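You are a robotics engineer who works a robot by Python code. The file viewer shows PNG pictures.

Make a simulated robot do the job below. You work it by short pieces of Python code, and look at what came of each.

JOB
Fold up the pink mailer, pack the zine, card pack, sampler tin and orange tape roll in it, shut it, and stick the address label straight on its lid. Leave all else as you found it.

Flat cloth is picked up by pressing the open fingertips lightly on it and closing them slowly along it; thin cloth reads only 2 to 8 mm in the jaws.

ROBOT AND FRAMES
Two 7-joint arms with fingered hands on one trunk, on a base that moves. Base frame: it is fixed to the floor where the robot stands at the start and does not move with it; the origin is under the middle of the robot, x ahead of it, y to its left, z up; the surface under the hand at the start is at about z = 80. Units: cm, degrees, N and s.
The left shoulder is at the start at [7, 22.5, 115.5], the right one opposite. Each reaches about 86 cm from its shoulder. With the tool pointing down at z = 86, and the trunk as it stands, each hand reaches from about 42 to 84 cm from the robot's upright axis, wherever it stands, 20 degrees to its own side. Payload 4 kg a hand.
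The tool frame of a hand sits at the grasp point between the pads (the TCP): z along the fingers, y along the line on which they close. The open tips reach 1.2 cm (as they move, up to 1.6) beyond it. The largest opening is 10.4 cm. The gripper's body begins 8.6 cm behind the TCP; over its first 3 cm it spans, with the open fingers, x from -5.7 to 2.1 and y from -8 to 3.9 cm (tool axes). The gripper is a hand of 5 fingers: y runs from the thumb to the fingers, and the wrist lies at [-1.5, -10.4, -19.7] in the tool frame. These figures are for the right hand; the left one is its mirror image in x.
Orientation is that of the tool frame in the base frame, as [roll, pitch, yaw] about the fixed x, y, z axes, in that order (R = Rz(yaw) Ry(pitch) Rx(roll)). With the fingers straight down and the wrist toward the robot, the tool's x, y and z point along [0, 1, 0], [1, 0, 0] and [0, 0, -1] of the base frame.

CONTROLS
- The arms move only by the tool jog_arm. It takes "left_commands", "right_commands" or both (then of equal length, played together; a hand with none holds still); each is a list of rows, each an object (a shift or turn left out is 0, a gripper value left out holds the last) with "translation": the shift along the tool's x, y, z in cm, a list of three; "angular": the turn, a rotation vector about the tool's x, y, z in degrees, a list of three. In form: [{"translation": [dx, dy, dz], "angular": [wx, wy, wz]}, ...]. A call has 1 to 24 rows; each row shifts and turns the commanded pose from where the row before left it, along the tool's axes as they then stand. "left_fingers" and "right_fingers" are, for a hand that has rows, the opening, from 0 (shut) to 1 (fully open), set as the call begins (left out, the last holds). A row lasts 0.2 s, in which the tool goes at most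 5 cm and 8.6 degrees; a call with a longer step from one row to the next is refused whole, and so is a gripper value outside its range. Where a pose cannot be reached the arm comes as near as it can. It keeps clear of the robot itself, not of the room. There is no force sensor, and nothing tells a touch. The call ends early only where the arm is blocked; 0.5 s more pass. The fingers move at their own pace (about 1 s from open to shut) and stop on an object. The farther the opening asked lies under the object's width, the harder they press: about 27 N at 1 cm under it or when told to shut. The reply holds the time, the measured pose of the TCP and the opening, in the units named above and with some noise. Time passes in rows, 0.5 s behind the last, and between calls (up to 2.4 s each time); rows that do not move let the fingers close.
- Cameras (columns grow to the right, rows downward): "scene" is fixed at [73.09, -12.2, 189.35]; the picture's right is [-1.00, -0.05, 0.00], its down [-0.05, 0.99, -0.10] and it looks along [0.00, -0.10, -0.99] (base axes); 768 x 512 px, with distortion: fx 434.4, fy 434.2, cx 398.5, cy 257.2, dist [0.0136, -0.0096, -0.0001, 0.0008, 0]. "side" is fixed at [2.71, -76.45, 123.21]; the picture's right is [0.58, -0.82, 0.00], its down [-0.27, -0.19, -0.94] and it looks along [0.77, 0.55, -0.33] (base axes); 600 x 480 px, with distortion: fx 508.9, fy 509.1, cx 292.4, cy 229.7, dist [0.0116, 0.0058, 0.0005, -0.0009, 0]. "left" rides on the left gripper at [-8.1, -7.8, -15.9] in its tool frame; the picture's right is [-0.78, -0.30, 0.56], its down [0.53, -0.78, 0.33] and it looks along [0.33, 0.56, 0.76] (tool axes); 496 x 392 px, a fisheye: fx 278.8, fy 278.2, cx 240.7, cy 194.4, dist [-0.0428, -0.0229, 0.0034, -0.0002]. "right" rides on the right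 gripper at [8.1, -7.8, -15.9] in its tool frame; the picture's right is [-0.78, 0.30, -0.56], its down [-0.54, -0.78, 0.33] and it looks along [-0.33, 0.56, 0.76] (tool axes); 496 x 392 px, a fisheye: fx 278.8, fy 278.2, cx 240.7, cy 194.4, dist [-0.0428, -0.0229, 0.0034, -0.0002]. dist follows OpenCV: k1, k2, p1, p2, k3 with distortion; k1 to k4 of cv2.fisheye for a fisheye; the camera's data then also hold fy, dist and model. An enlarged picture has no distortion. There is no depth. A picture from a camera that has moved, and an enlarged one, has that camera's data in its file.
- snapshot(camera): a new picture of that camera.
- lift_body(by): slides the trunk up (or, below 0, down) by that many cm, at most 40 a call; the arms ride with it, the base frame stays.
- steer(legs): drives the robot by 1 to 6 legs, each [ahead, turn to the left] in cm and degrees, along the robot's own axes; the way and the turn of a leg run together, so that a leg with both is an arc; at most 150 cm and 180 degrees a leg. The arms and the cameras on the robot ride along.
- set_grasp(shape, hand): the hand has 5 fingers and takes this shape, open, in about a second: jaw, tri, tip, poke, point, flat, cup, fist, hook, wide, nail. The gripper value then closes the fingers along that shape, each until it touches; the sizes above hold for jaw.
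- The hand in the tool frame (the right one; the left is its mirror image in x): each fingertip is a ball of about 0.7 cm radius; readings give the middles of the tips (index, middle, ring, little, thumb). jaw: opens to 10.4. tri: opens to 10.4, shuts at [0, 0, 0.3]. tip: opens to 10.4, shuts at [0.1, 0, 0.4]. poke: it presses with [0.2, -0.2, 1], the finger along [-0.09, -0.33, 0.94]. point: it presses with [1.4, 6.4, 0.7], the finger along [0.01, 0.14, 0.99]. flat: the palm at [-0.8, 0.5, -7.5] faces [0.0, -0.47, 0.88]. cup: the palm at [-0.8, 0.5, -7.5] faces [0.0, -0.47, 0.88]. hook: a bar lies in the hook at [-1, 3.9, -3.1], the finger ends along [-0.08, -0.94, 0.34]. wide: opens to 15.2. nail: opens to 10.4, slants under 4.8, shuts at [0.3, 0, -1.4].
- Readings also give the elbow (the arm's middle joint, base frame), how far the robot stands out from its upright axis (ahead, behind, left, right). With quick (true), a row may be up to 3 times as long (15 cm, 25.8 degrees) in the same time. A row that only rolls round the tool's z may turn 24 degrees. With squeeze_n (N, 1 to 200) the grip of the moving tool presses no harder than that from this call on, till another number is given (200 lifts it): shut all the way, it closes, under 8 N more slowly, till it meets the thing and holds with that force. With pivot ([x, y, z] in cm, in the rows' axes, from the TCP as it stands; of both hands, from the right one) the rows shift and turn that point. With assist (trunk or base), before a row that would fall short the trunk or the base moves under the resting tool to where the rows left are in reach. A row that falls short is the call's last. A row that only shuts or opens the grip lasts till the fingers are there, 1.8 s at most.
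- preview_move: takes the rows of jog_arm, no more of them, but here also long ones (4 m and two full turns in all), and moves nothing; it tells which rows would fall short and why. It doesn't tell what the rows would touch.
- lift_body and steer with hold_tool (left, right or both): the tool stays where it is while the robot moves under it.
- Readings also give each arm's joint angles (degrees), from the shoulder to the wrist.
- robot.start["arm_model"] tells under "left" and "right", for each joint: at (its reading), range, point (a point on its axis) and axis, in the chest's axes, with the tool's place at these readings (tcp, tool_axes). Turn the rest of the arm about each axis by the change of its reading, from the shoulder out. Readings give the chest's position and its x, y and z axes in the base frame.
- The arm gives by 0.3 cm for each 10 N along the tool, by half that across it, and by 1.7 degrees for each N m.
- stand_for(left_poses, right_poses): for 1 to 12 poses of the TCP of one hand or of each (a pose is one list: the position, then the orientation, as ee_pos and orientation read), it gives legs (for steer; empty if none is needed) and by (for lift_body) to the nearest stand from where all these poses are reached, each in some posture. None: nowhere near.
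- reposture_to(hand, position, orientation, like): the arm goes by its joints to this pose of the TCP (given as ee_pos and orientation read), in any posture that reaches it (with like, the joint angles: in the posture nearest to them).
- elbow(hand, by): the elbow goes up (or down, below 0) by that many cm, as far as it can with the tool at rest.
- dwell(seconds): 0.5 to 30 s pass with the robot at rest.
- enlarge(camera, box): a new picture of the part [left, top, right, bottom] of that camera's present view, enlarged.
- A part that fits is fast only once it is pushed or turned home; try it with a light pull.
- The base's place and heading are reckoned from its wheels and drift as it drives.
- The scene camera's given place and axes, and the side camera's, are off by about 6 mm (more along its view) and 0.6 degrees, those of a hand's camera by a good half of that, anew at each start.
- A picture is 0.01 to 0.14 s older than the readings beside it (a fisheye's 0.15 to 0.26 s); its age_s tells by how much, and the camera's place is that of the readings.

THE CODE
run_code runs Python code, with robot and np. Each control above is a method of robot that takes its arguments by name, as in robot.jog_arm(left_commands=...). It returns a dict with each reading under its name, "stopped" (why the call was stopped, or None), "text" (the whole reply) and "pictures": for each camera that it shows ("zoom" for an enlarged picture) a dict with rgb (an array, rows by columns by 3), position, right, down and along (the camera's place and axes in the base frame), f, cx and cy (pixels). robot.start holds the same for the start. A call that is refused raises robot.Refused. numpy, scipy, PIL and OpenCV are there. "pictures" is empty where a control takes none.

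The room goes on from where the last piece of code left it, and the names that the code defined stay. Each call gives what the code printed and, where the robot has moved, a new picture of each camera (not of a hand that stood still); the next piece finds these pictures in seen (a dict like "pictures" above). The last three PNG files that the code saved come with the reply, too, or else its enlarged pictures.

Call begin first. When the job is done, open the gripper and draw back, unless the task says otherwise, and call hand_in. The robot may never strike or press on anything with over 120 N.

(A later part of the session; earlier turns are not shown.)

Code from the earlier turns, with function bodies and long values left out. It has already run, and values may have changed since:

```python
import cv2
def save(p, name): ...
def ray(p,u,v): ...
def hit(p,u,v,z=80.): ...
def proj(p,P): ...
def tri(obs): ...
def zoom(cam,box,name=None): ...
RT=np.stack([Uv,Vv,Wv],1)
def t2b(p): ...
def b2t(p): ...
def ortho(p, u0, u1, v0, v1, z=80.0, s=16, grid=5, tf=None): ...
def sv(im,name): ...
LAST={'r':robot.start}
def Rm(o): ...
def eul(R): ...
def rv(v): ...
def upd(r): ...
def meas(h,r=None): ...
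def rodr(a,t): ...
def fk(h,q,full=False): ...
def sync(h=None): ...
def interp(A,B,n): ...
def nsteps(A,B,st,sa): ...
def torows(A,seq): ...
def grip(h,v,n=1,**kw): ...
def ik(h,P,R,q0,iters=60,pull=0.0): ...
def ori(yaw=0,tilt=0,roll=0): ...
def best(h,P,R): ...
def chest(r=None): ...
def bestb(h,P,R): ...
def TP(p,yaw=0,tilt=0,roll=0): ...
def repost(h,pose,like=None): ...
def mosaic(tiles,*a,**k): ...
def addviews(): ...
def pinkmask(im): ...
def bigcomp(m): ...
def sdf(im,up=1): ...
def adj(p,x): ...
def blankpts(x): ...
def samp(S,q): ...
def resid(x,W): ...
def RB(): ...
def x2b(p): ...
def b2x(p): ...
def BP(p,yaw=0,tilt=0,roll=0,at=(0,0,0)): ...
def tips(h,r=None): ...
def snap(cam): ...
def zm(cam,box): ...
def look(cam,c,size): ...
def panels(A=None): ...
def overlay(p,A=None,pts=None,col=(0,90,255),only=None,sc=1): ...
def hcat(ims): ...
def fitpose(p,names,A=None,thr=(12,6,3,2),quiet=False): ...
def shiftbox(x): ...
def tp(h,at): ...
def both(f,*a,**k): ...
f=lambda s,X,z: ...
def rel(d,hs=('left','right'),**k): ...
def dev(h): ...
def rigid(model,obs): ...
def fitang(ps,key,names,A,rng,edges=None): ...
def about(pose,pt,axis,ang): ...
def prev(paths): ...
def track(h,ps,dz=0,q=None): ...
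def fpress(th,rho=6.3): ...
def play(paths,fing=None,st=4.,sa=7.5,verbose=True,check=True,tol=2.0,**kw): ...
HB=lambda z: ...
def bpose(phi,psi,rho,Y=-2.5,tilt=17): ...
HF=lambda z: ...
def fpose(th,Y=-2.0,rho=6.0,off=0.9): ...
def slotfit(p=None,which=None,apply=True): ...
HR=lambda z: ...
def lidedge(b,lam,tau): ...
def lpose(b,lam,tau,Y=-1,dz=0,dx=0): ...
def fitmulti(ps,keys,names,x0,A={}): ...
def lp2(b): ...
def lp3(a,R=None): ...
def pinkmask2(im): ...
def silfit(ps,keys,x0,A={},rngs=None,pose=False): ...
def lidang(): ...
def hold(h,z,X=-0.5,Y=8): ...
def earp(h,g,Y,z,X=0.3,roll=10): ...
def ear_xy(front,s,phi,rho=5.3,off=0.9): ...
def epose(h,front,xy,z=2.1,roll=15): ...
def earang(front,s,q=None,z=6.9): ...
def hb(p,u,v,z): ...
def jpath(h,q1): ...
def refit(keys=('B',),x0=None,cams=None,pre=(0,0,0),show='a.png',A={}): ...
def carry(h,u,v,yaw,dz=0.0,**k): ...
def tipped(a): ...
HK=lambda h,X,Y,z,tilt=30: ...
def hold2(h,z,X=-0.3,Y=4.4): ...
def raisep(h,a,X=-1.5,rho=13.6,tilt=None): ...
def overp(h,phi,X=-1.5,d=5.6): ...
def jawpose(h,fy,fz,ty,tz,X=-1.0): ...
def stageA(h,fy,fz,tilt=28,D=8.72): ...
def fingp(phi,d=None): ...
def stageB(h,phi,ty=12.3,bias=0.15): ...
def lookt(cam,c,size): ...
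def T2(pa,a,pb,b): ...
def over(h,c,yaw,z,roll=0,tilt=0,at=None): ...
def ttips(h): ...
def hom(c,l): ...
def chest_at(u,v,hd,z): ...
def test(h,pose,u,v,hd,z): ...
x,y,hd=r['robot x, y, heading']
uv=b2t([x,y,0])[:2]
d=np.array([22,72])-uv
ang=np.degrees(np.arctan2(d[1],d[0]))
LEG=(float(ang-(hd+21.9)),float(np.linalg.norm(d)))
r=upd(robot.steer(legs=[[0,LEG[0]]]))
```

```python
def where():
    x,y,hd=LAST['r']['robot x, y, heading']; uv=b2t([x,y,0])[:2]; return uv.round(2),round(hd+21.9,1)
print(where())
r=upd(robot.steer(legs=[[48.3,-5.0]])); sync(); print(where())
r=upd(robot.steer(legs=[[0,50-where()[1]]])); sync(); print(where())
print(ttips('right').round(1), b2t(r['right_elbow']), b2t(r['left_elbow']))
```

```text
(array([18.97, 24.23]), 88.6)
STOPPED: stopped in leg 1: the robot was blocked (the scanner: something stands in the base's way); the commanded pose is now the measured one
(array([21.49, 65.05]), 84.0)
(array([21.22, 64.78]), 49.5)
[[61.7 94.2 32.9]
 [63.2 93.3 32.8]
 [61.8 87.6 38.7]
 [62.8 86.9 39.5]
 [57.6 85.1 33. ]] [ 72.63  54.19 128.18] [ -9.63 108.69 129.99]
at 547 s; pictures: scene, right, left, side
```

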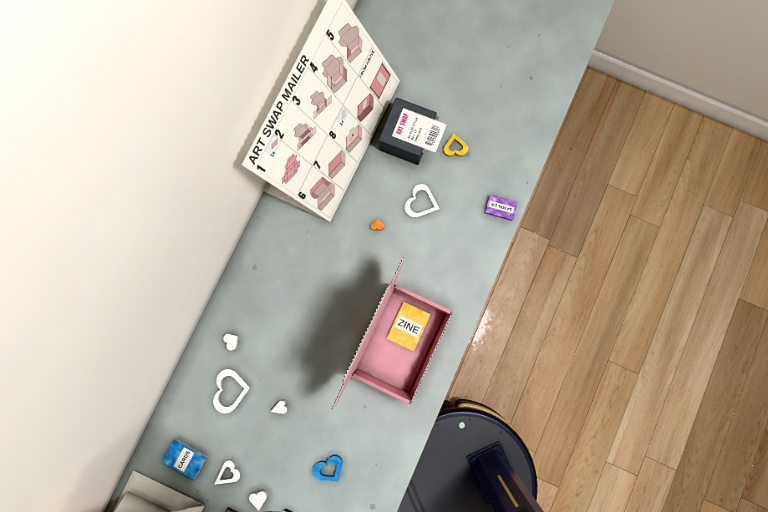

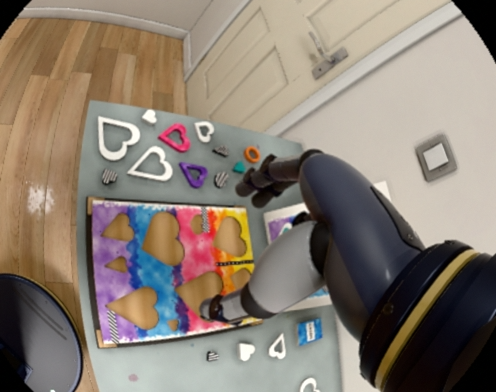

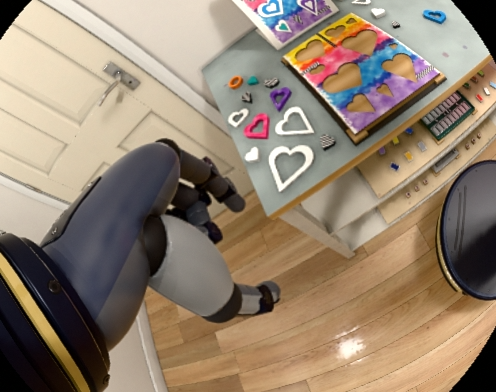

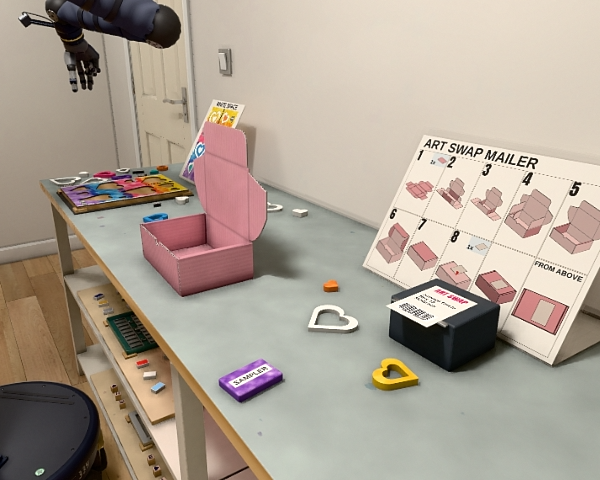

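```python
pr=snap('right');pl=snap('left');ps=snap('scene')
sv(hcat([ortho(pr,60,112,40,85,z=80.6,s=12),ortho(ps,60,112,40,85,z=80.6,s=12)]),'a.png')
sv(hcat([ortho(pr,60,112,85,130,z=80.6,s=12),ortho(pl,60,112,85,130,z=80.6,s=12)]),'b.png')
for hd in (40,49.5,60):
  for z in (112,120):
    for roll in (0,-10):
        o=test('right',over('right',(102,70.2),86.7,0.8,roll=roll),21.2,64.8,hd,z)
        print(hd,z,roll,None if o is None else (np.round(o[0]),round(o[2])))
for hd in (0,-15,-30,-45):
  for z in (112,120):
    for yaw in (0,30):
        o=test('left',over('left',(92.5,116.5),yaw,1.0),21.2,64.8,hd,z)
        print('L',hd,z,yaw,None if o is None else (np.round(o[0]),round(o[2])))
```

```text
40 112 0 (array([ 66.,  40., -35.,  26.,  83., -77., -74.]), 24)
40 112 -10 (array([ 54.,  48., -34.,  49.,  83., -68., -67.]), 47)
40 120 0 None
40 120 -10 (array([ 51.,  42., -32.,  38.,  83., -62., -77.]), 36)
49.5 112 0 (array([ 49.,  57., -27.,  42.,  90., -76., -69.]), 39)
49.5 112 -10 (array([ 37.,  63., -25.,  59.,  92., -64., -64.]), 51)
49.5 120 0 (array([ 49.,  50., -27.,  27.,  91., -71., -81.]), 25)
49.5 120 -10 (array([ 35.,  58., -28.,  49.,  94., -58., -74.]), 47)
60 112 0 (array([ 19.,  73., -10.,  50., 106., -71., -69.]), 44)
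60 112 -10 (array([ -2.,  70.,  14.,  64.,  94., -64., -65.]), 51)
60 120 0 (array([ 27.,  68., -28.,  38., 115., -64., -80.]), 36)
60 120 -10 (array([  4.,  69.,  -6.,  56., 106., -53., -75.]), 54)
L 0 112 0 (array([ 64.,  38., -32.,  31.,  58., -56., -22.]), 29)
L 0 112 30 (array([ 61.,  39., -39.,  44.,  36., -60.,  27.]), 42)
L 0 120 0 None
L 0 120 30 (array([ 58.,  33., -38.,  31.,  35., -48.,  24.]), 29)
L -15 112 0 (array([ 39.,  66., -27.,  51.,  74., -53., -13.]), 49)
L -15 112 30 (array([ 37.,  65., -27.,  61.,  46., -60.,  35.]), 55)
L -15 120 0 (array([ 39.,  60., -33.,  41.,  80., -44., -21.]), 39)
L -15 120 30 (array([ 37.,  61., -35.,  52.,  47., -48.,  37.]), 50)
L -30 112 0 (array([-11.,  64.,  40.,  57.,  65., -61., -19.]), 54)
L -30 112 30 (array([-14.,  63.,  36.,  68.,  43., -63.,  27.]), 52)
L -30 120 0 (array([-11.,  67.,  19.,  48.,  82., -45., -24.]), 46)
L -30 120 30 (array([ 30.,  88., -70.,  60.,  76., -26.,  53.]), 58)
L -45 112 0 (array([-23.,  54.,  84.,  53.,  49., -73., -35.]), 42)
L -45 112 30 (array([-22.,  49.,  77.,  66.,  29., -71.,   6.]), 44)
L -45 120 0 (array([-22.,  52.,  76.,  43.,  56., -61., -41.]), 41)
L -45 120 30 (array([-13.,  44.,  76.,  58.,  23., -62.,  -1.]), 53)
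at 547 s; pictures: a.png, b.png
```

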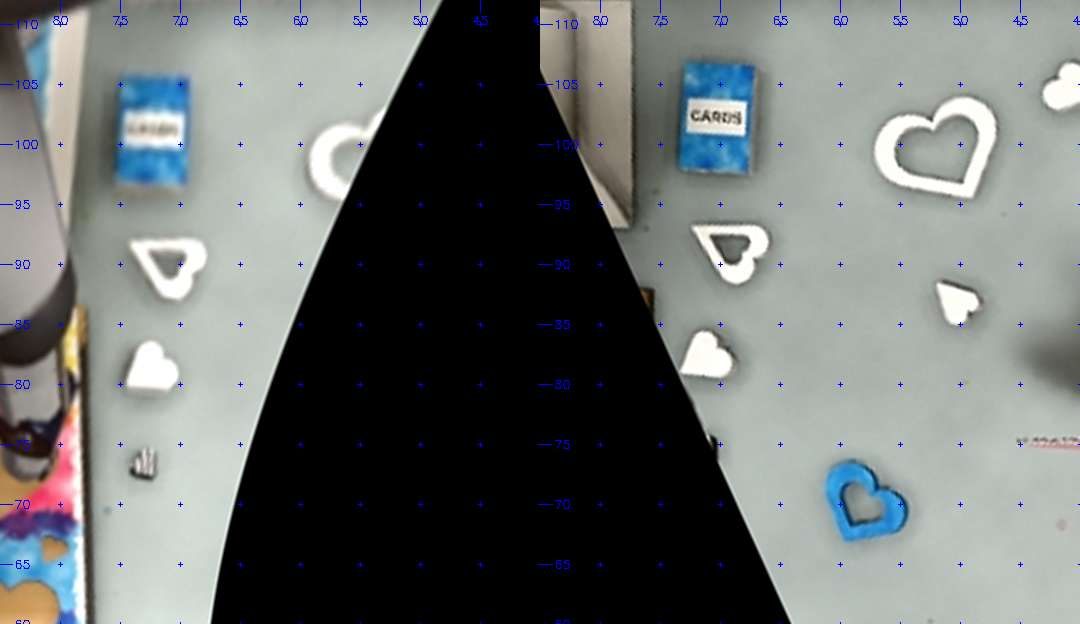

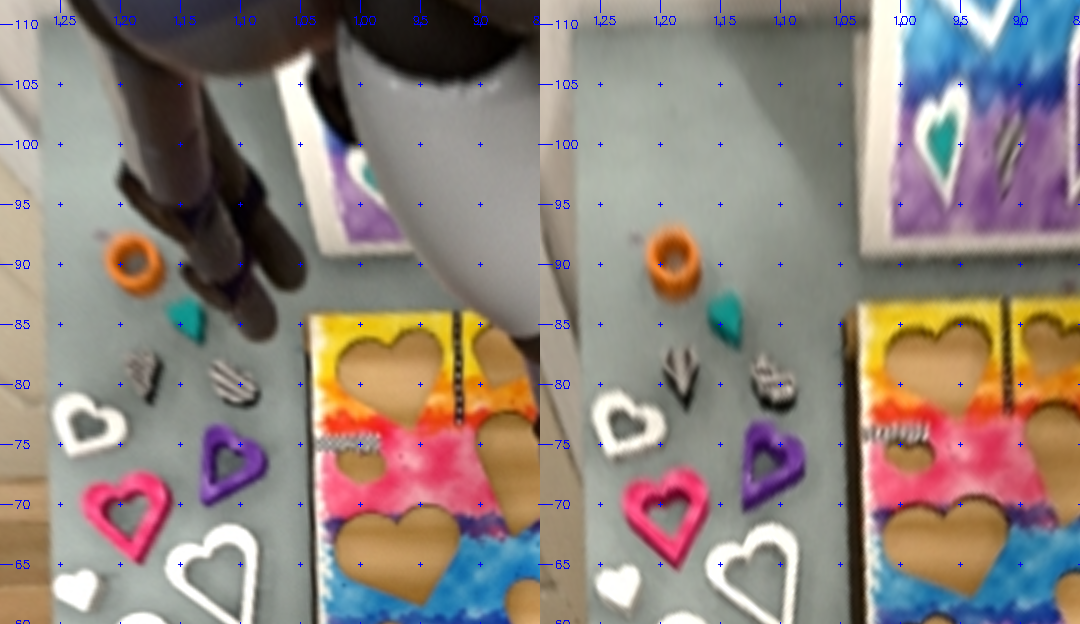

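```python
r=upd(robot.steer(legs=[[0,44.0]])); sync(); print(where())
r=upd(robot.steer(legs=[[10,0]])); sync(); print(where())
r=upd(robot.steer(legs=[[0,52-where()[1]]])); sync(); print(where())
print(ttips('right').round(1), ttips('left').round(1),b2t(r['right_elbow']), b2t(r['left_elbow']))
(u,v),hd=where()
for z in (114,118,122):
    for roll in (0,-5,-10):
        o=test('right',over('right',(101.2,72.2),86.7,0.8,roll=roll),u,v,hd,z)
        c,C=chest_at(u,v,hd,z)
        print(z,roll,None if o is None else (np.round(o[0]),round(o[2]),b2t(c+C@o[3][3]).round(0)))
```

```text
STOPPED: stopped in leg 1: the robot was blocked (the scanner: something stands in the base's way); the commanded pose is now the measured one
(array([20.91, 64.66]), 85.9)
STOPPED: stopped in leg 1: the robot was blocked (the scanner: something stands in the base's way); the commanded pose is now the measured one
(array([21.55, 66.44]), 84.5)
(array([21.67, 66.52]), 51.0)
[[61.1 97.4 33. ]
 [62.6 96.6 33. ]
 [61.4 90.9 38.8]
 [62.4 90.2 39.6]
 [57.2 88.3 33.1]] [[ 32.8 119.   30.5]
 [ 28.7 119.7  35.6]
 [ 28.3 121.3  36.4]
 [ 28.2 122.4  37.2]
 [ 25.5 118.8  30.7]] [ 72.97  57.18 128.26] [-10.51 109.95 130.15]
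114 0 (array([ 41.,  61., -26.,  48.,  96., -72., -67.]), 43, array([ 73.,  50., 103.]))
114 -5 (array([ 35.,  64., -26.,  56.,  97., -65., -65.]), 50, array([ 73.,  48., 103.]))
114 -10 (array([ 31.,  68., -28.,  63.,  98., -57., -63.]), 58, array([ 72.,  46., 104.]))
118 0 (array([ 40.,  58., -27.,  42.,  96., -69., -72.]), 40, array([ 73.,  51., 105.]))
118 -5 (array([ 35.,  61., -28.,  51.,  98., -62., -70.]), 49, array([ 73.,  49., 105.]))
118 -10 (array([ 31.,  65., -30.,  59., 100., -54., -68.]), 57, array([ 72.,  46., 106.]))
122 0 (array([ 42.,  54., -28.,  34.,  96., -67., -78.]), 32, array([ 73.,  53., 108.]))
122 -5 (array([ 35.,  58., -29.,  45.,  99., -60., -75.]), 43, array([ 72.,  50., 108.]))
122 -10 (array([ 30.,  61., -30.,  53., 100., -52., -73.]), 51, array([ 72.,  48., 108.]))
at 559 s; pictures: scene, right, left, side
```

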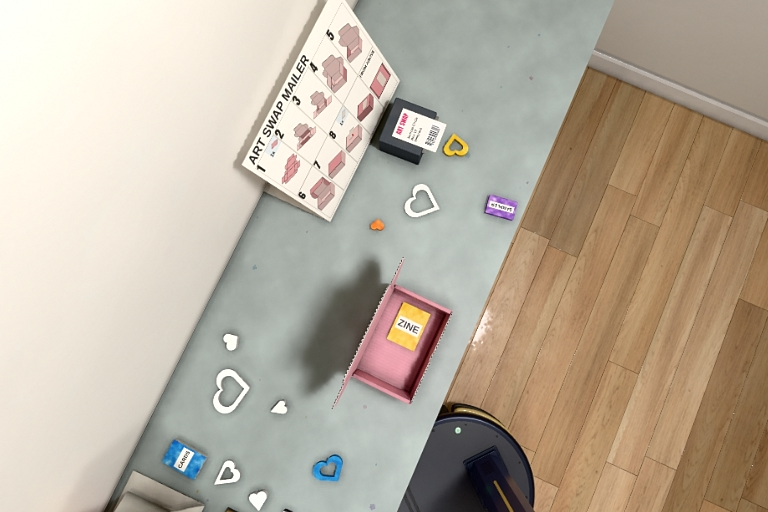

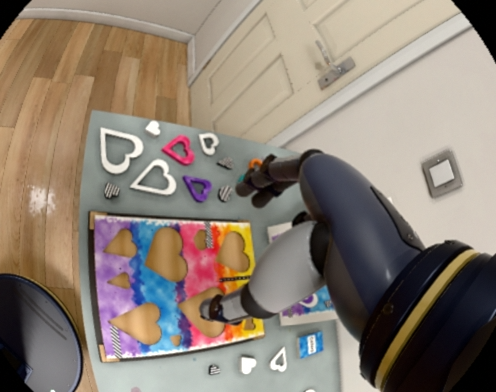

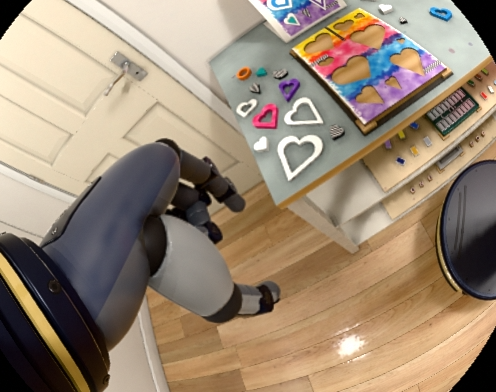

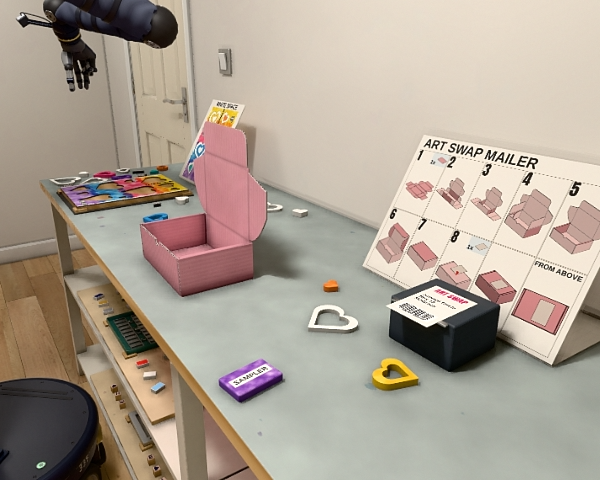

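```python
print(LAST['r']['text'])
pr=snap('right');pl=snap('left')
a=zm('left',[330,60,496,320]); b=zm('right',[0,230,160,392]); c=zm('scene',[380,370,560,512]); d=zm('side',[0,300,200,480])
sv(hcat([a['rgb'],b['rgb']]),'a.png'); sv(hcat([c['rgb'],d['rgb']]),'b.png')
```

```text
time: 559.0
left_ee_pos: [71.37, 99.44, 110.89]
left_orientation: [-180.0, 0.0, 70.2]
left_width: 5.76
left_shape: tip
left_fingertips: [[-0.04, 3.65, 0.42], [0.86, -0.44, -4.69], [2.49, -0.69, -5.46], [3.56, -0.81, -6.23], [0.01, -3.64, 0.27]]
left_joint angles: [20.5, 66.2, -30.6, 115.6, 76.1, -56.7, -16.1]
left_elbow: [31.26, 105.93, 130.15]
right_ee_pos: [89.85, 63.78, 113.31]
right_orientation: [179.9, 0.1, 130.1]
right_width: 8.3
right_shape: tri
right_fingertips: [[0.89, 4.85, 0.41], [-0.82, 4.87, 0.41], [-2.47, -0.76, -5.48], [-3.64, -0.87, -6.21], [0.02, -5.02, 0.28]]
right_joint angles: [49.1, 48.7, -66.7, 132.6, 31.3, -84.0, 63.8]
right_elbow: [89.03, 25.84, 128.26]
trunk travel left (down, up): [-92.3, 1.7]
robot x, y, heading: [44.92, 53.64, 29.1]
stands out: [51.8, 27.0, 60.1, 53.4]
chest position: [44.84, 53.71, 142.81]
chest axes: [[0.8735, 0.4869, 0.0004], [-0.4869, 0.8735, 0.0005], [-0.0001, -0.0006, 1.0]]
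at 559 s; pictures: a.png, b.png
```

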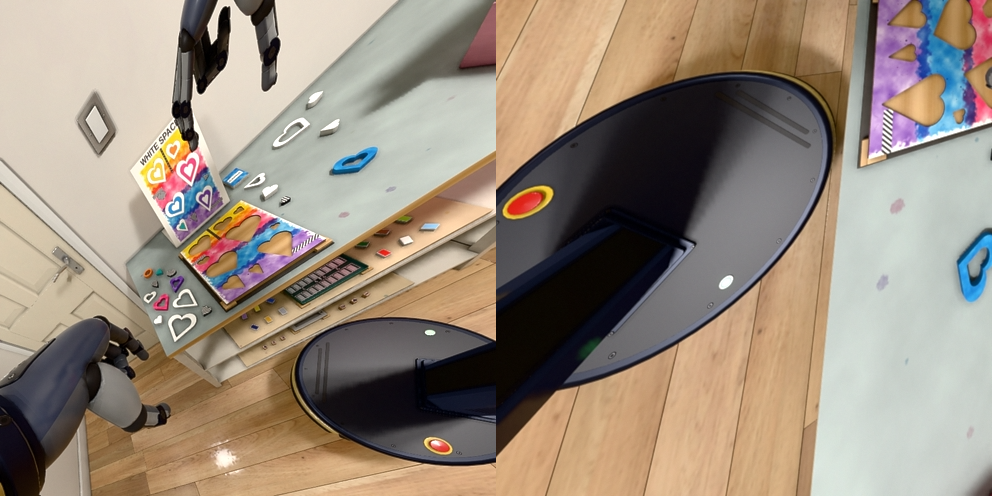

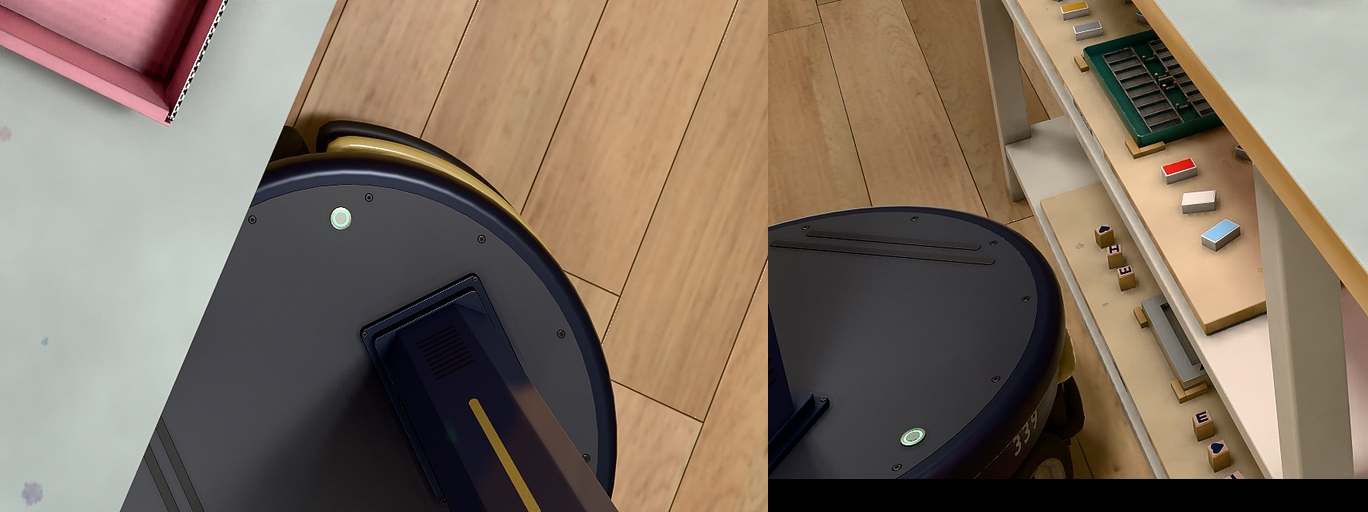

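```python
r=upd(robot.steer(legs=[[-6,0],[0,38],[10,0],[0,-38]])); sync(); print(where())
(u,v),hd=where(); L=(21.0-u)/np.cos(np.radians(hd)); print(L)
r=upd(robot.steer(legs=[[float(L),0]])); sync(); print(where())
(u,v),hd=where()
for z in (114,118,122):
    for roll in (0,-5,-10):
        o=test('right',over('right',(101.2,72.2),86.7,0.8,roll=roll),u,v,hd,z)
        c,C=chest_at(u,v,hd,z)
        print(z,roll,None if o is None else (np.round(o[0]),round(o[2]),b2t(c+C@o[3][3]).round(0)))
pr=snap('right');ps=snap('scene')
sv(hcat([ortho(pr,60,112,40,85,z=80.6,s=12),ortho(ps,60,112,40,85,z=80.6,s=12)]),'a.png')
```

```text
(array([18.09, 71.87]), 51.0)
4.6240357715813305
(array([21.02, 75.32]), 51.1)
114 0 (array([ 36.,  69., -29.,  44., 109., -73., -77.]), 42, array([ 72.,  54., 105.]))
114 -5 (array([ 29.,  74., -31.,  53., 115., -63., -77.]), 49, array([ 71.,  52., 106.]))
114 -10 (array([ 12.,  71.,  -6.,  60., 102., -63., -74.]), 52, array([ 70.,  51., 104.]))
118 0 (array([ 35.,  65., -29.,  38., 108., -71., -82.]), 36, array([ 72.,  56., 107.]))
118 -5 (array([ 27.,  70., -29.,  48., 113., -62., -81.]), 46, array([ 71.,  53., 108.]))
118 -10 (array([ 13.,  66.,  -6.,  56., 100., -62., -78.]), 53, array([ 70.,  52., 105.]))
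122 0 (array([ 38.,  60., -29.,  28., 106., -71., -89.]), 26, array([ 72.,  59., 109.]))
122 -5 (array([ 28.,  64., -28.,  41., 111., -62., -86.]), 39, array([ 71.,  55., 109.]))
122 -10 (array([ 21.,  68., -28.,  50., 115., -53., -86.]), 48, array([ 71.,  53., 110.]))
at 566 s; pictures: scene, right, left, side, a.png
```

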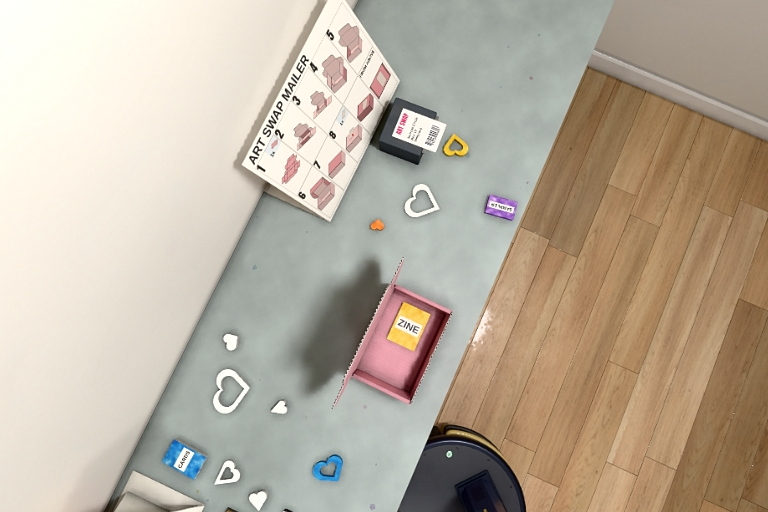

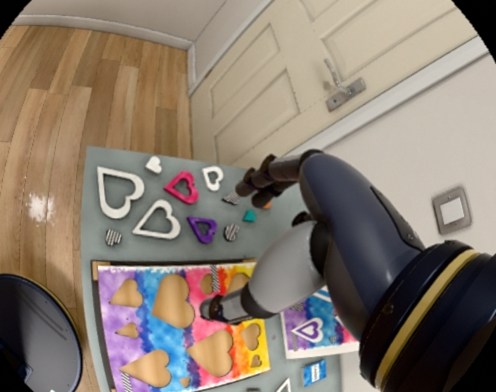

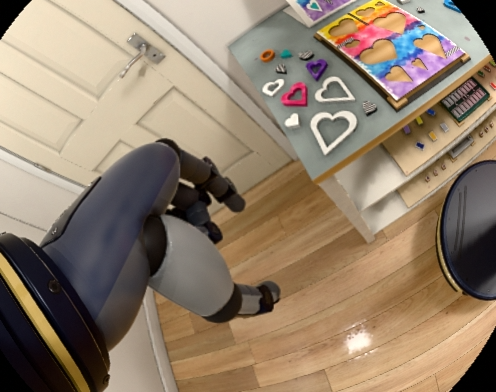

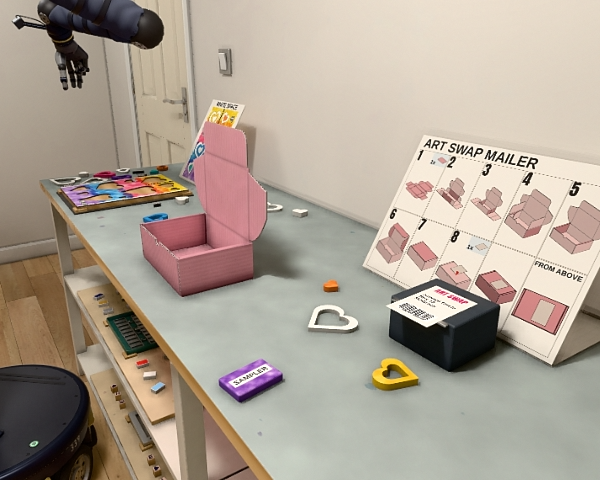

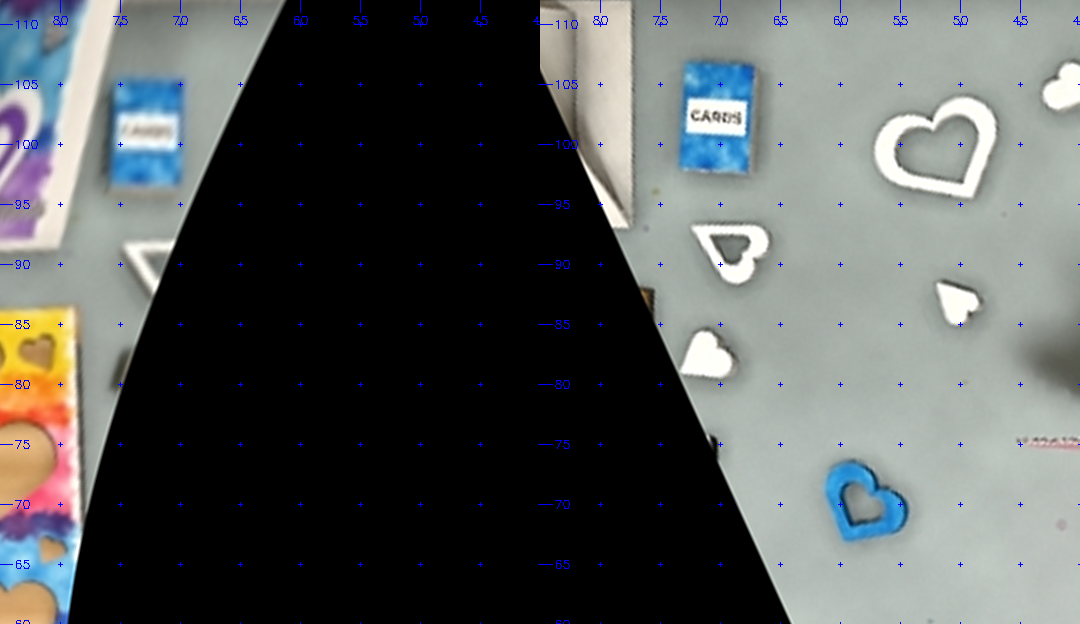

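```python
play({'right':[over('right',(85,68),87,30)]})
r=upd(robot.lift_body(by=-25,hold_tool='both')); sync()
print(r['chest position'],b2t(r['right_elbow']),b2t(r['left_elbow']),r['right_joint angles'],r['left_joint angles'])
```

```text
right dev [-0.45 -0.23 -0.1 ] rot [ 0. -0. -0.] w 8.3 q [55, 105, -89, 96, 142, -38, -79]
[47.4, 62.27, 118.13] [ 59.74  40.04 127.37] [ -5.77 124.6  110.96] [52.9, 116.8, -49.8, 96.9, 135.4, -70.5, -53.5] [58.0, 62.4, -24.4, 115.3, 94.3, -92.0, -2.9]
at 573 s; pictures: scene, right, left, side
```

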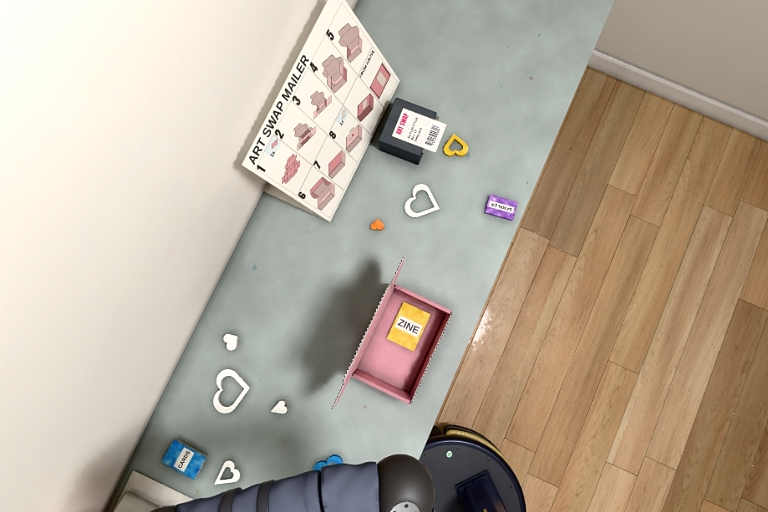

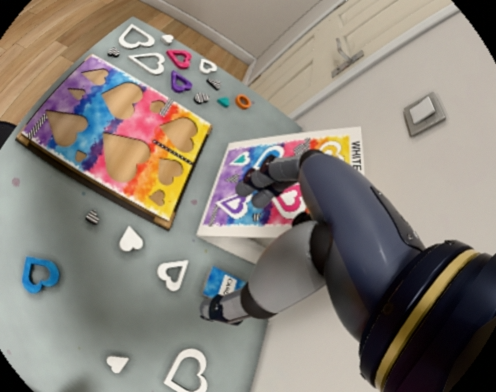

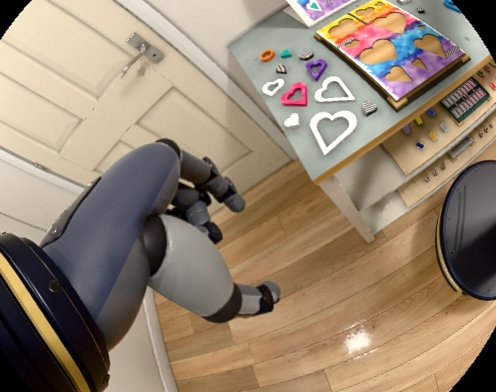

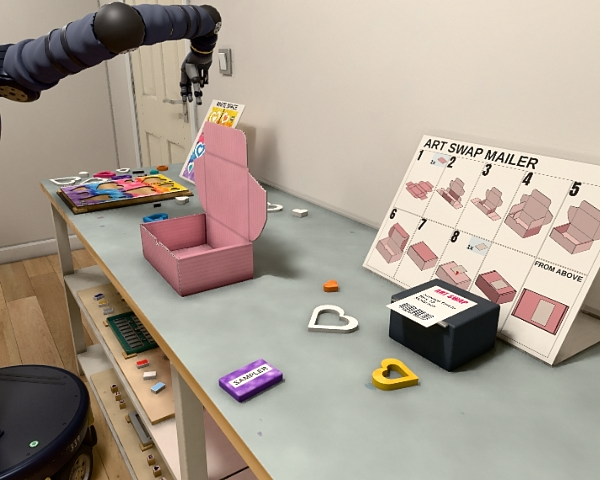

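```python
r=play({'right':[over('right',(100.9,66,),87,20,roll=-5)]}); print(b2t(r['right_elbow']))
r=play({'right':[over('right',(100.9,67,),87,10,roll=-5)]}); print(b2t(r['right_elbow']))
pr=snap('right'); sv(ortho(pr,88,112,60,86,z=80.95,s=28,grid=2),'a.png'); PC1=pr
```

```text
right dev [0.13 0.06 0.01] rot [0.2 0.2 0.1] w 8.3 q [52, 87, -44, 54, 118, -79, -74]
[ 70.29  48.3  117.35]
right dev [ 0.07 -0.1  -0.01] rot [ 0.2  0.2 -0.1] w 8.3 q [40, 85, -50, 53, 129, -66, -82]
[ 70.45  49.29 115.72]
at 576 s; pictures: scene, right, side, a.png
```

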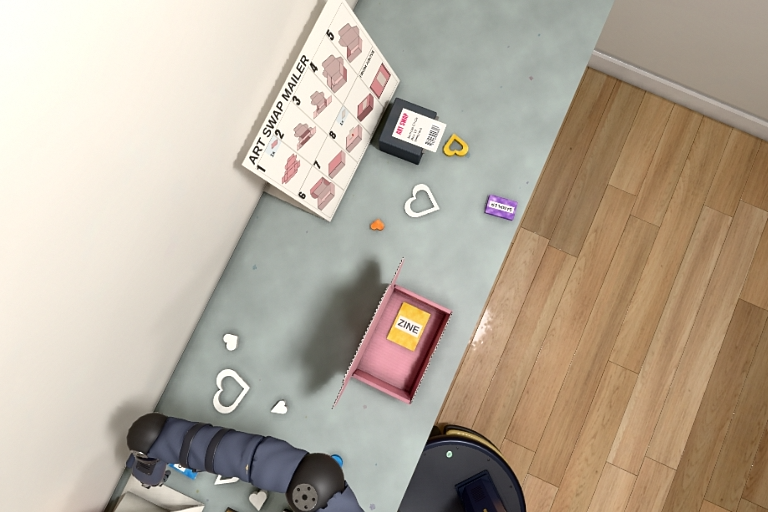

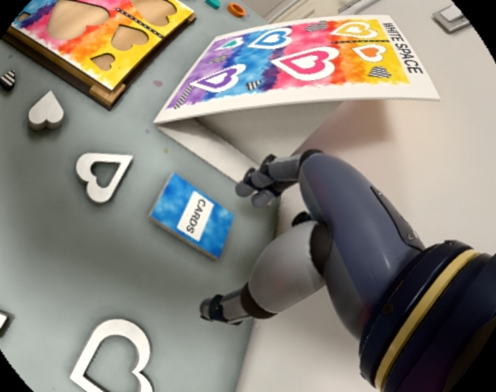

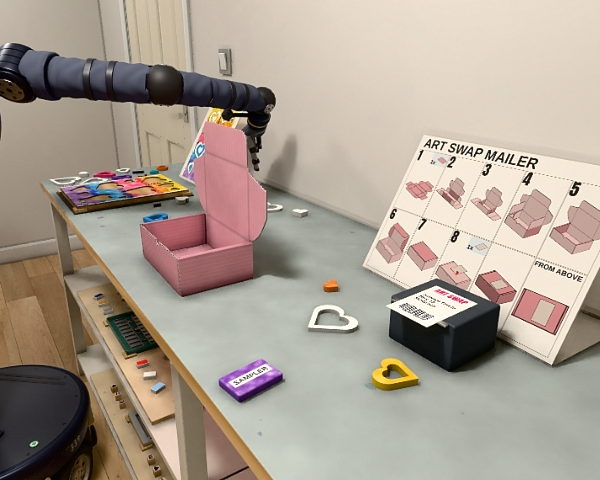

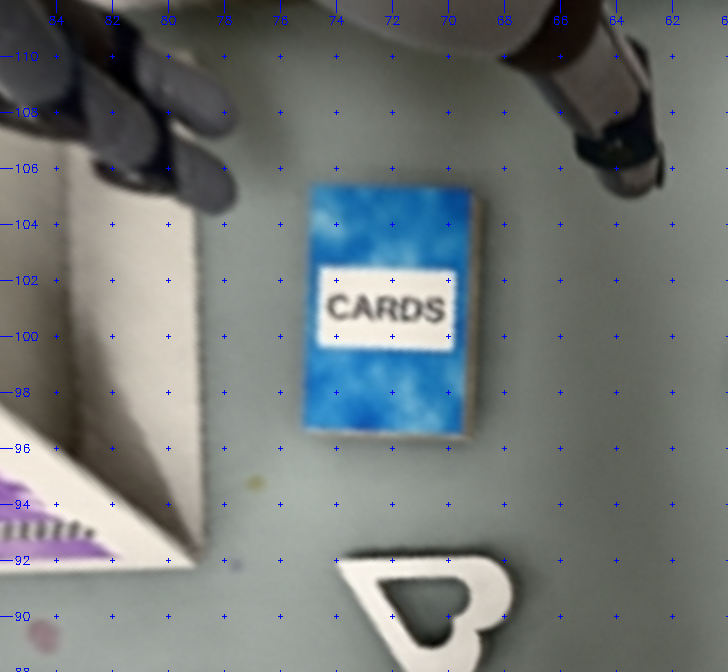

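```python
grip('right',0.7,3)
r=play({'right':[over('right',(101.0,70,),88,6,roll=-5),over('right',(101.0,72.15,),88,3.5,roll=-5)]},st=2.5); print(b2t(r['right_elbow']))
print(ttips('right').round(2))
pr=snap('right'); 
im=ortho(pr,92,110,62,84,z=80.95,s=32,grid=2); sv(im,'a.png')
```

```text
right dev [-0.04  0.17 -0.05] rot [ 0.4 -0.1  0. ] w 7.34 q [39, 76, -50, 50, 125, -60, -83]
[ 71.62  52.39 111.17]
[[100.26  76.69   3.37]
 [101.96  76.67   3.56]
 [102.87  71.46   9.47]
 [103.97  71.3   10.3 ]
 [100.8   67.76   3.46]]
at 578 s; pictures: scene, right, side, a.png
```

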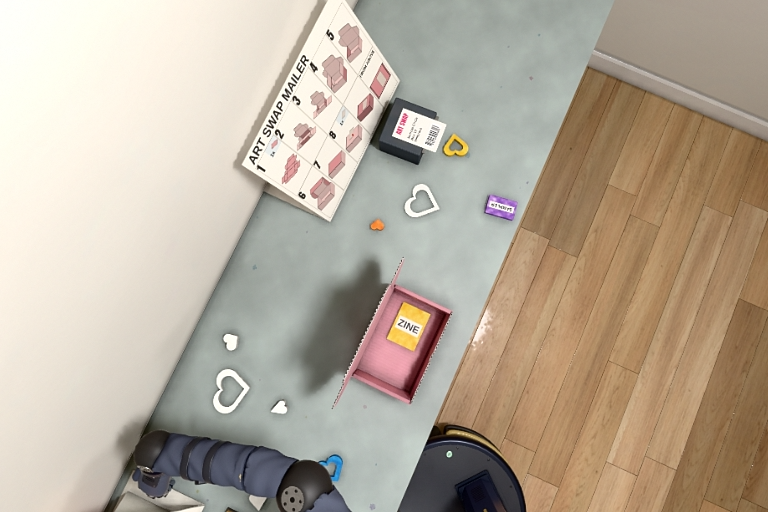

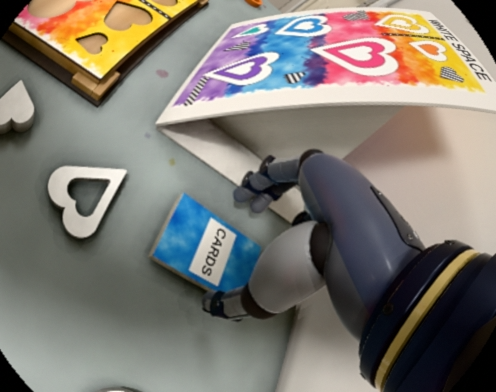

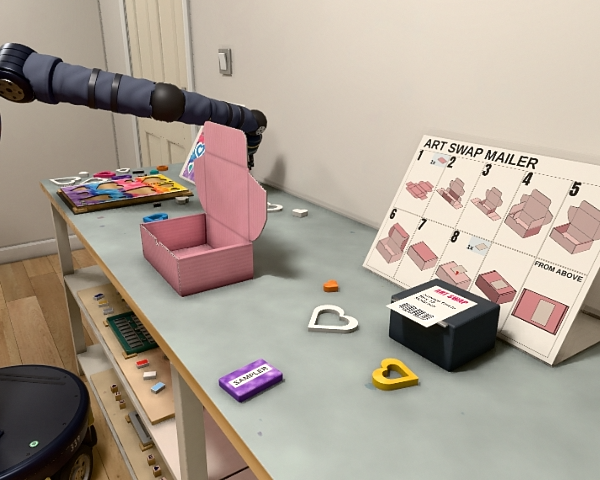

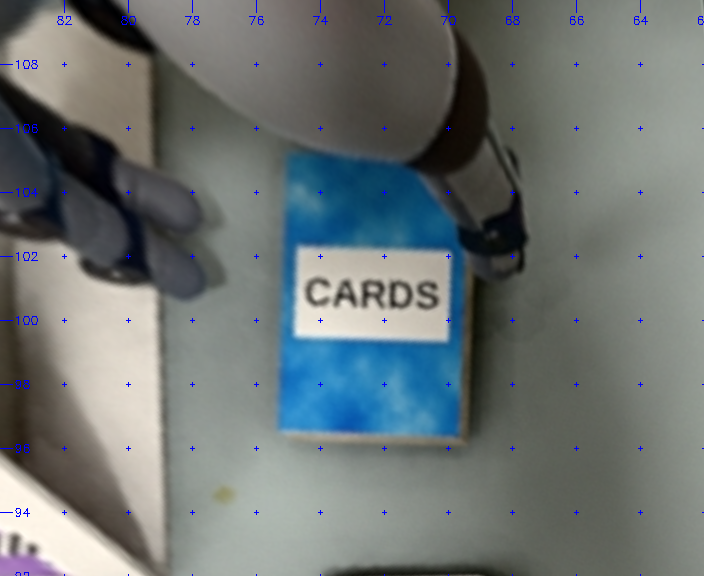

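```python
r=play({'right':[over('right',(100.9,72.2,),88,0.9,roll=-5)]},st=1.0); print(ttips('right').round(2))
r=grip('right',0.0,8,squeeze_n=10); print(r['right_width'],ttips('right').round(2))
r=play({'right':[over('right',(100.9,72.0,),88,4.5,roll=-5)]},st=0.9); print(r['right_width'])
```

```text
right dev [-0.05  0.32 -0.04] rot [ 0.5 -0.1  0. ] w 7.34 q [38, 73, -49, 47, 126, -59, -85]
[[100.1   76.91   0.72]
 [101.86  76.87   0.98]
 [102.77  71.64   6.88]
 [103.87  71.49   7.71]
 [100.7   67.96   0.86]]
5.13 [[100.1   75.73   0.79]
 [101.93  75.77   0.97]
 [102.78  71.93   7.93]
 [103.88  71.89   8.65]
 [100.61  68.95   0.99]]
right dev [-0.17  0.25 -0.05] rot [ 0.5 -0.2  0. ] w 5.13 q [39, 76, -48, 52, 124, -60, -81]
5.13
at 584 s; pictures: scene, right, side
```

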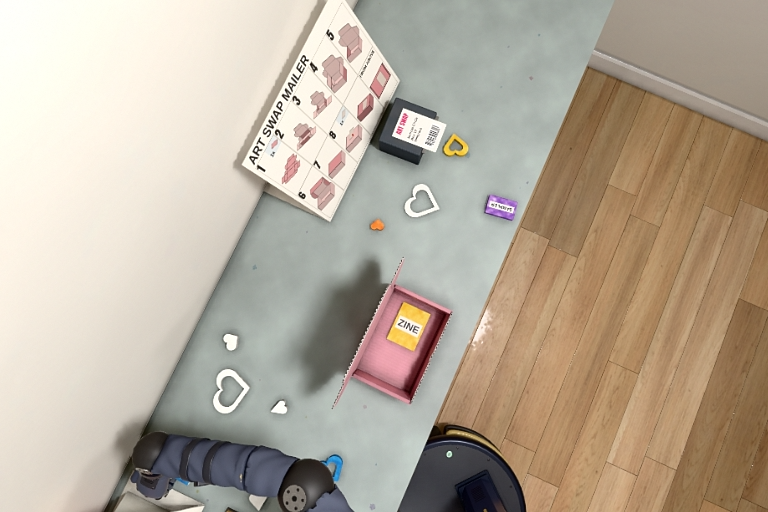

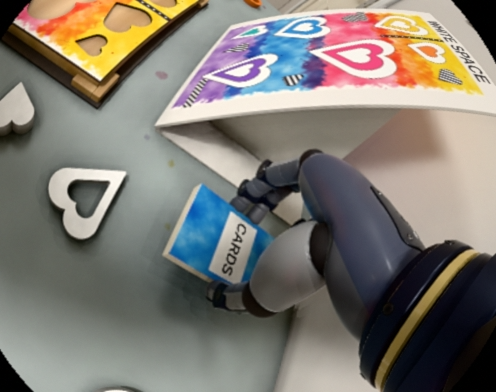

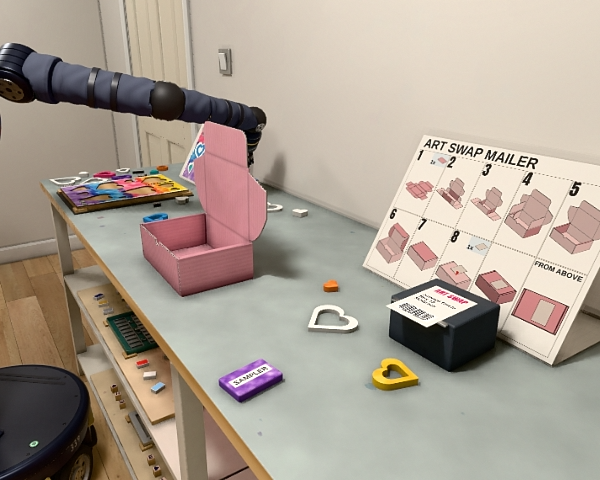

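```python
a=zm('right',[140,160,320,330]); 
r=upd(robot.dwell(seconds=4)); print(r['right_width'],r['right_fingertips'])
b=zm('right',[140,160,320,330]); sv(hcat([a['rgb'],b['rgb']]),'a.png')
```

```text
5.13 [[0.89, 3.16, 0.42], [-0.95, 3.26, 0.4], [-2.54, -0.49, -6.47], [-3.7, -0.48, -7.09], [0.14, -3.6, 0.23]]
at 588 s; pictures: scene, side, a.png
```

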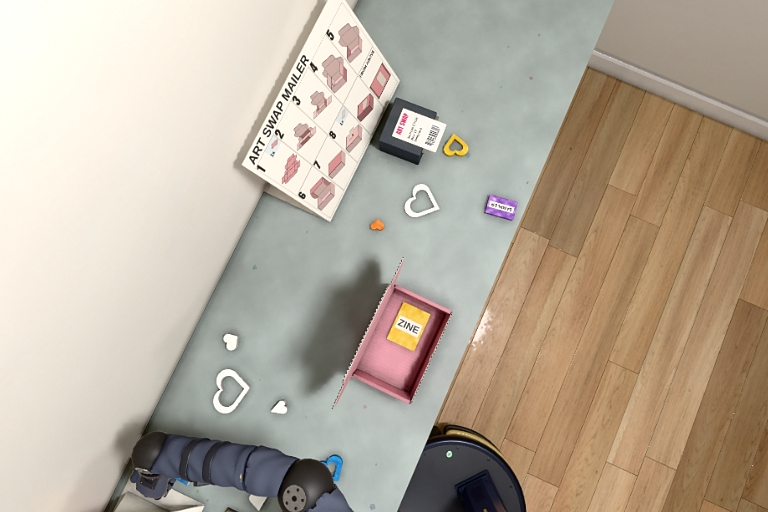

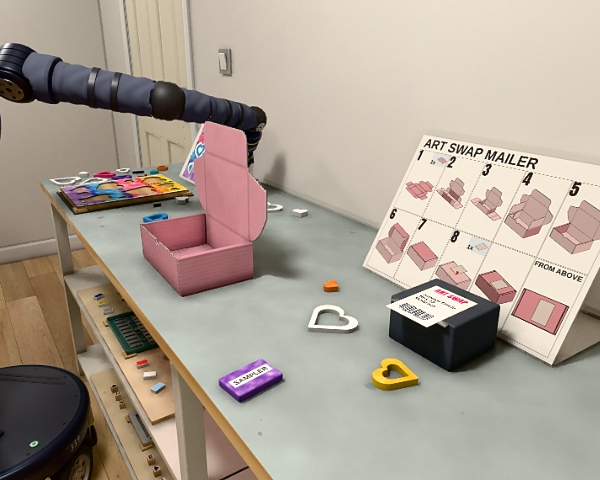

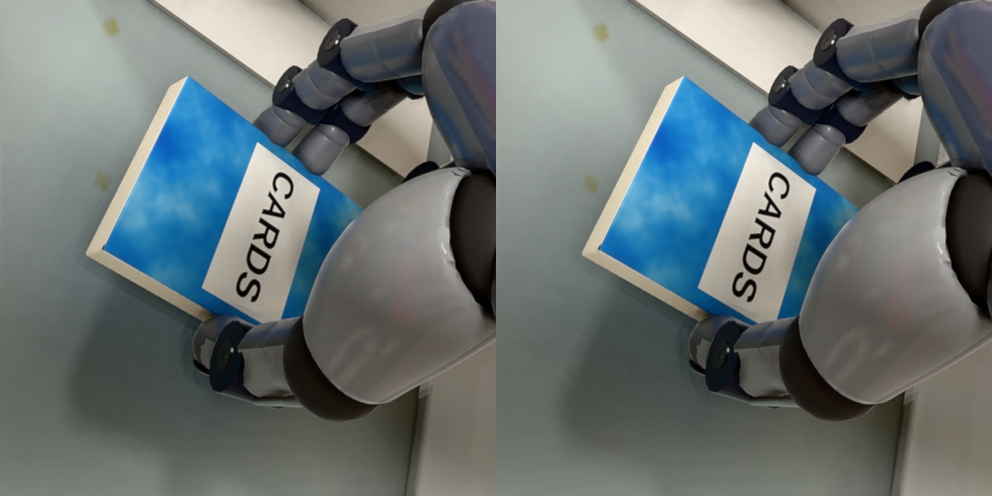

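```python
CARD_ROLL=-5
r=play({'right':[over('right',(100.5,66),88,6,roll=-5),over('right',(97,65),88,20,roll=-5),over('right',(80,72),80,26,roll=-5),over('right',(66,92),65,26,roll=-5)]},st=3,sa=5); print(b2t(r['right_elbow']))
(u,v),hd=where()
for hd in (10,0,-10,-20):
  for z in (118,122):
    for yaw in (0,20,40):
        o=test('left',over('left',(90,119.3),yaw,1.0),u,v,hd,z);c,C=chest_at(u,v,hd,z)
        print('L',hd,z,yaw,None if o is None else (np.round(o[0]),round(o[2]),b2t(c+C@o[3][3]).round(0)))
```

```text
right dev [-0.09  0.02 -0.14] rot [0.4 0.1 0.1] w 5.09 q [-5, 142, 6, 140, 82, -28, 63]
[ 60.97  57.27 143.53]
L 10 118 0 (array([ 60.,  24., -42.,  37.,  52., -50., -10.]), 35, array([ 49., 115., 104.]))
L 10 118 20 (array([ 59.,  24., -45.,  44.,  35., -54.,  24.]), 42, array([ 49., 115., 103.]))
L 10 118 40 (array([ 60.,  20., -48.,  42.,  22., -61.,  50.]), 40, array([ 50., 113., 104.]))
L 10 122 0 (array([ 60.,  20., -40.,  27.,  54., -44., -16.]), 25, array([ 50., 113., 108.]))
L 10 122 20 (array([ 58.,  20., -45.,  36.,  34., -47.,  22.]), 34, array([ 49., 114., 106.]))
L 10 122 40 (array([ 59.,  17., -47.,  33.,  20., -55.,  50.]), 31, array([ 51., 112., 107.]))
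L 0 118 0 (array([ 49.,  41., -36.,  54.,  53., -53.,  -1.]), 52, array([ 49., 119., 102.]))
L 0 118 20 (array([ 48.,  40., -39.,  60.,  36., -57.,  30.]), 58, array([ 49., 118., 102.]))
L 0 118 40 (array([ 51.,  37., -43.,  59.,  24., -67.,  55.]), 48, array([ 50., 117., 102.]))
L 0 122 0 (array([ 47.,  38., -35.,  48.,  53., -48.,  -5.]), 46, array([ 49., 117., 105.]))
L 0 122 20 (array([ 47.,  38., -39.,  54.,  35., -52.,  29.]), 52, array([ 49., 117., 105.]))
L 0 122 40 (array([ 49.,  34., -41.,  53.,  22., -62.,  55.]), 51, array([ 50., 115., 105.]))
L -10 118 0 (array([ 34.,  57., -29.,  65.,  59., -51.,   4.]), 63, array([ 49., 121., 103.]))
L -10 118 20 (array([ 35.,  56., -33.,  70.,  41., -56.,  37.]), 59, array([ 49., 121., 103.]))
L -10 118 40 (array([ 39.,  53., -36.,  70.,  29., -68.,  60.]), 47, array([ 51., 119., 103.]))
L -10 122 0 (array([ 33.,  54., -29.,  60.,  58., -46.,   2.]), 58, array([ 49., 120., 106.]))
L -10 122 20 (array([ 33.,  53., -33.,  65.,  39., -51.,  36.]), 63, array([ 49., 119., 106.]))
L -10 122 40 (array([ 36.,  50., -35.,  65.,  26., -63.,  60.]), 52, array([ 51., 118., 105.]))
L -20 118 0 (array([  9.,  74., -19.,  72.,  71., -40.,  11.]), 70, array([ 50., 123., 109.]))
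L -20 118 20 (array([ 28.,  79., -46.,  77.,  54., -43.,  52.]), 67, array([ 51., 123., 112.]))
L -20 118 40 (array([ 30.,  74., -45.,  78.,  42., -59.,  74.]), 56, array([ 52., 121., 110.]))
L -20 122 0 (array([ 26.,  76., -49.,  67.,  78., -29.,  12.]), 65, array([ 51., 122., 114.]))
L -20 122 20 (array([ 27.,  75., -49.,  72.,  51., -39.,  54.]), 70, array([ 52., 122., 114.]))
L -20 122 40 (array([ 30.,  71., -48.,  73.,  40., -54.,  76.]), 61, array([ 53., 120., 112.]))
at 593 s; pictures: scene, right, side
```

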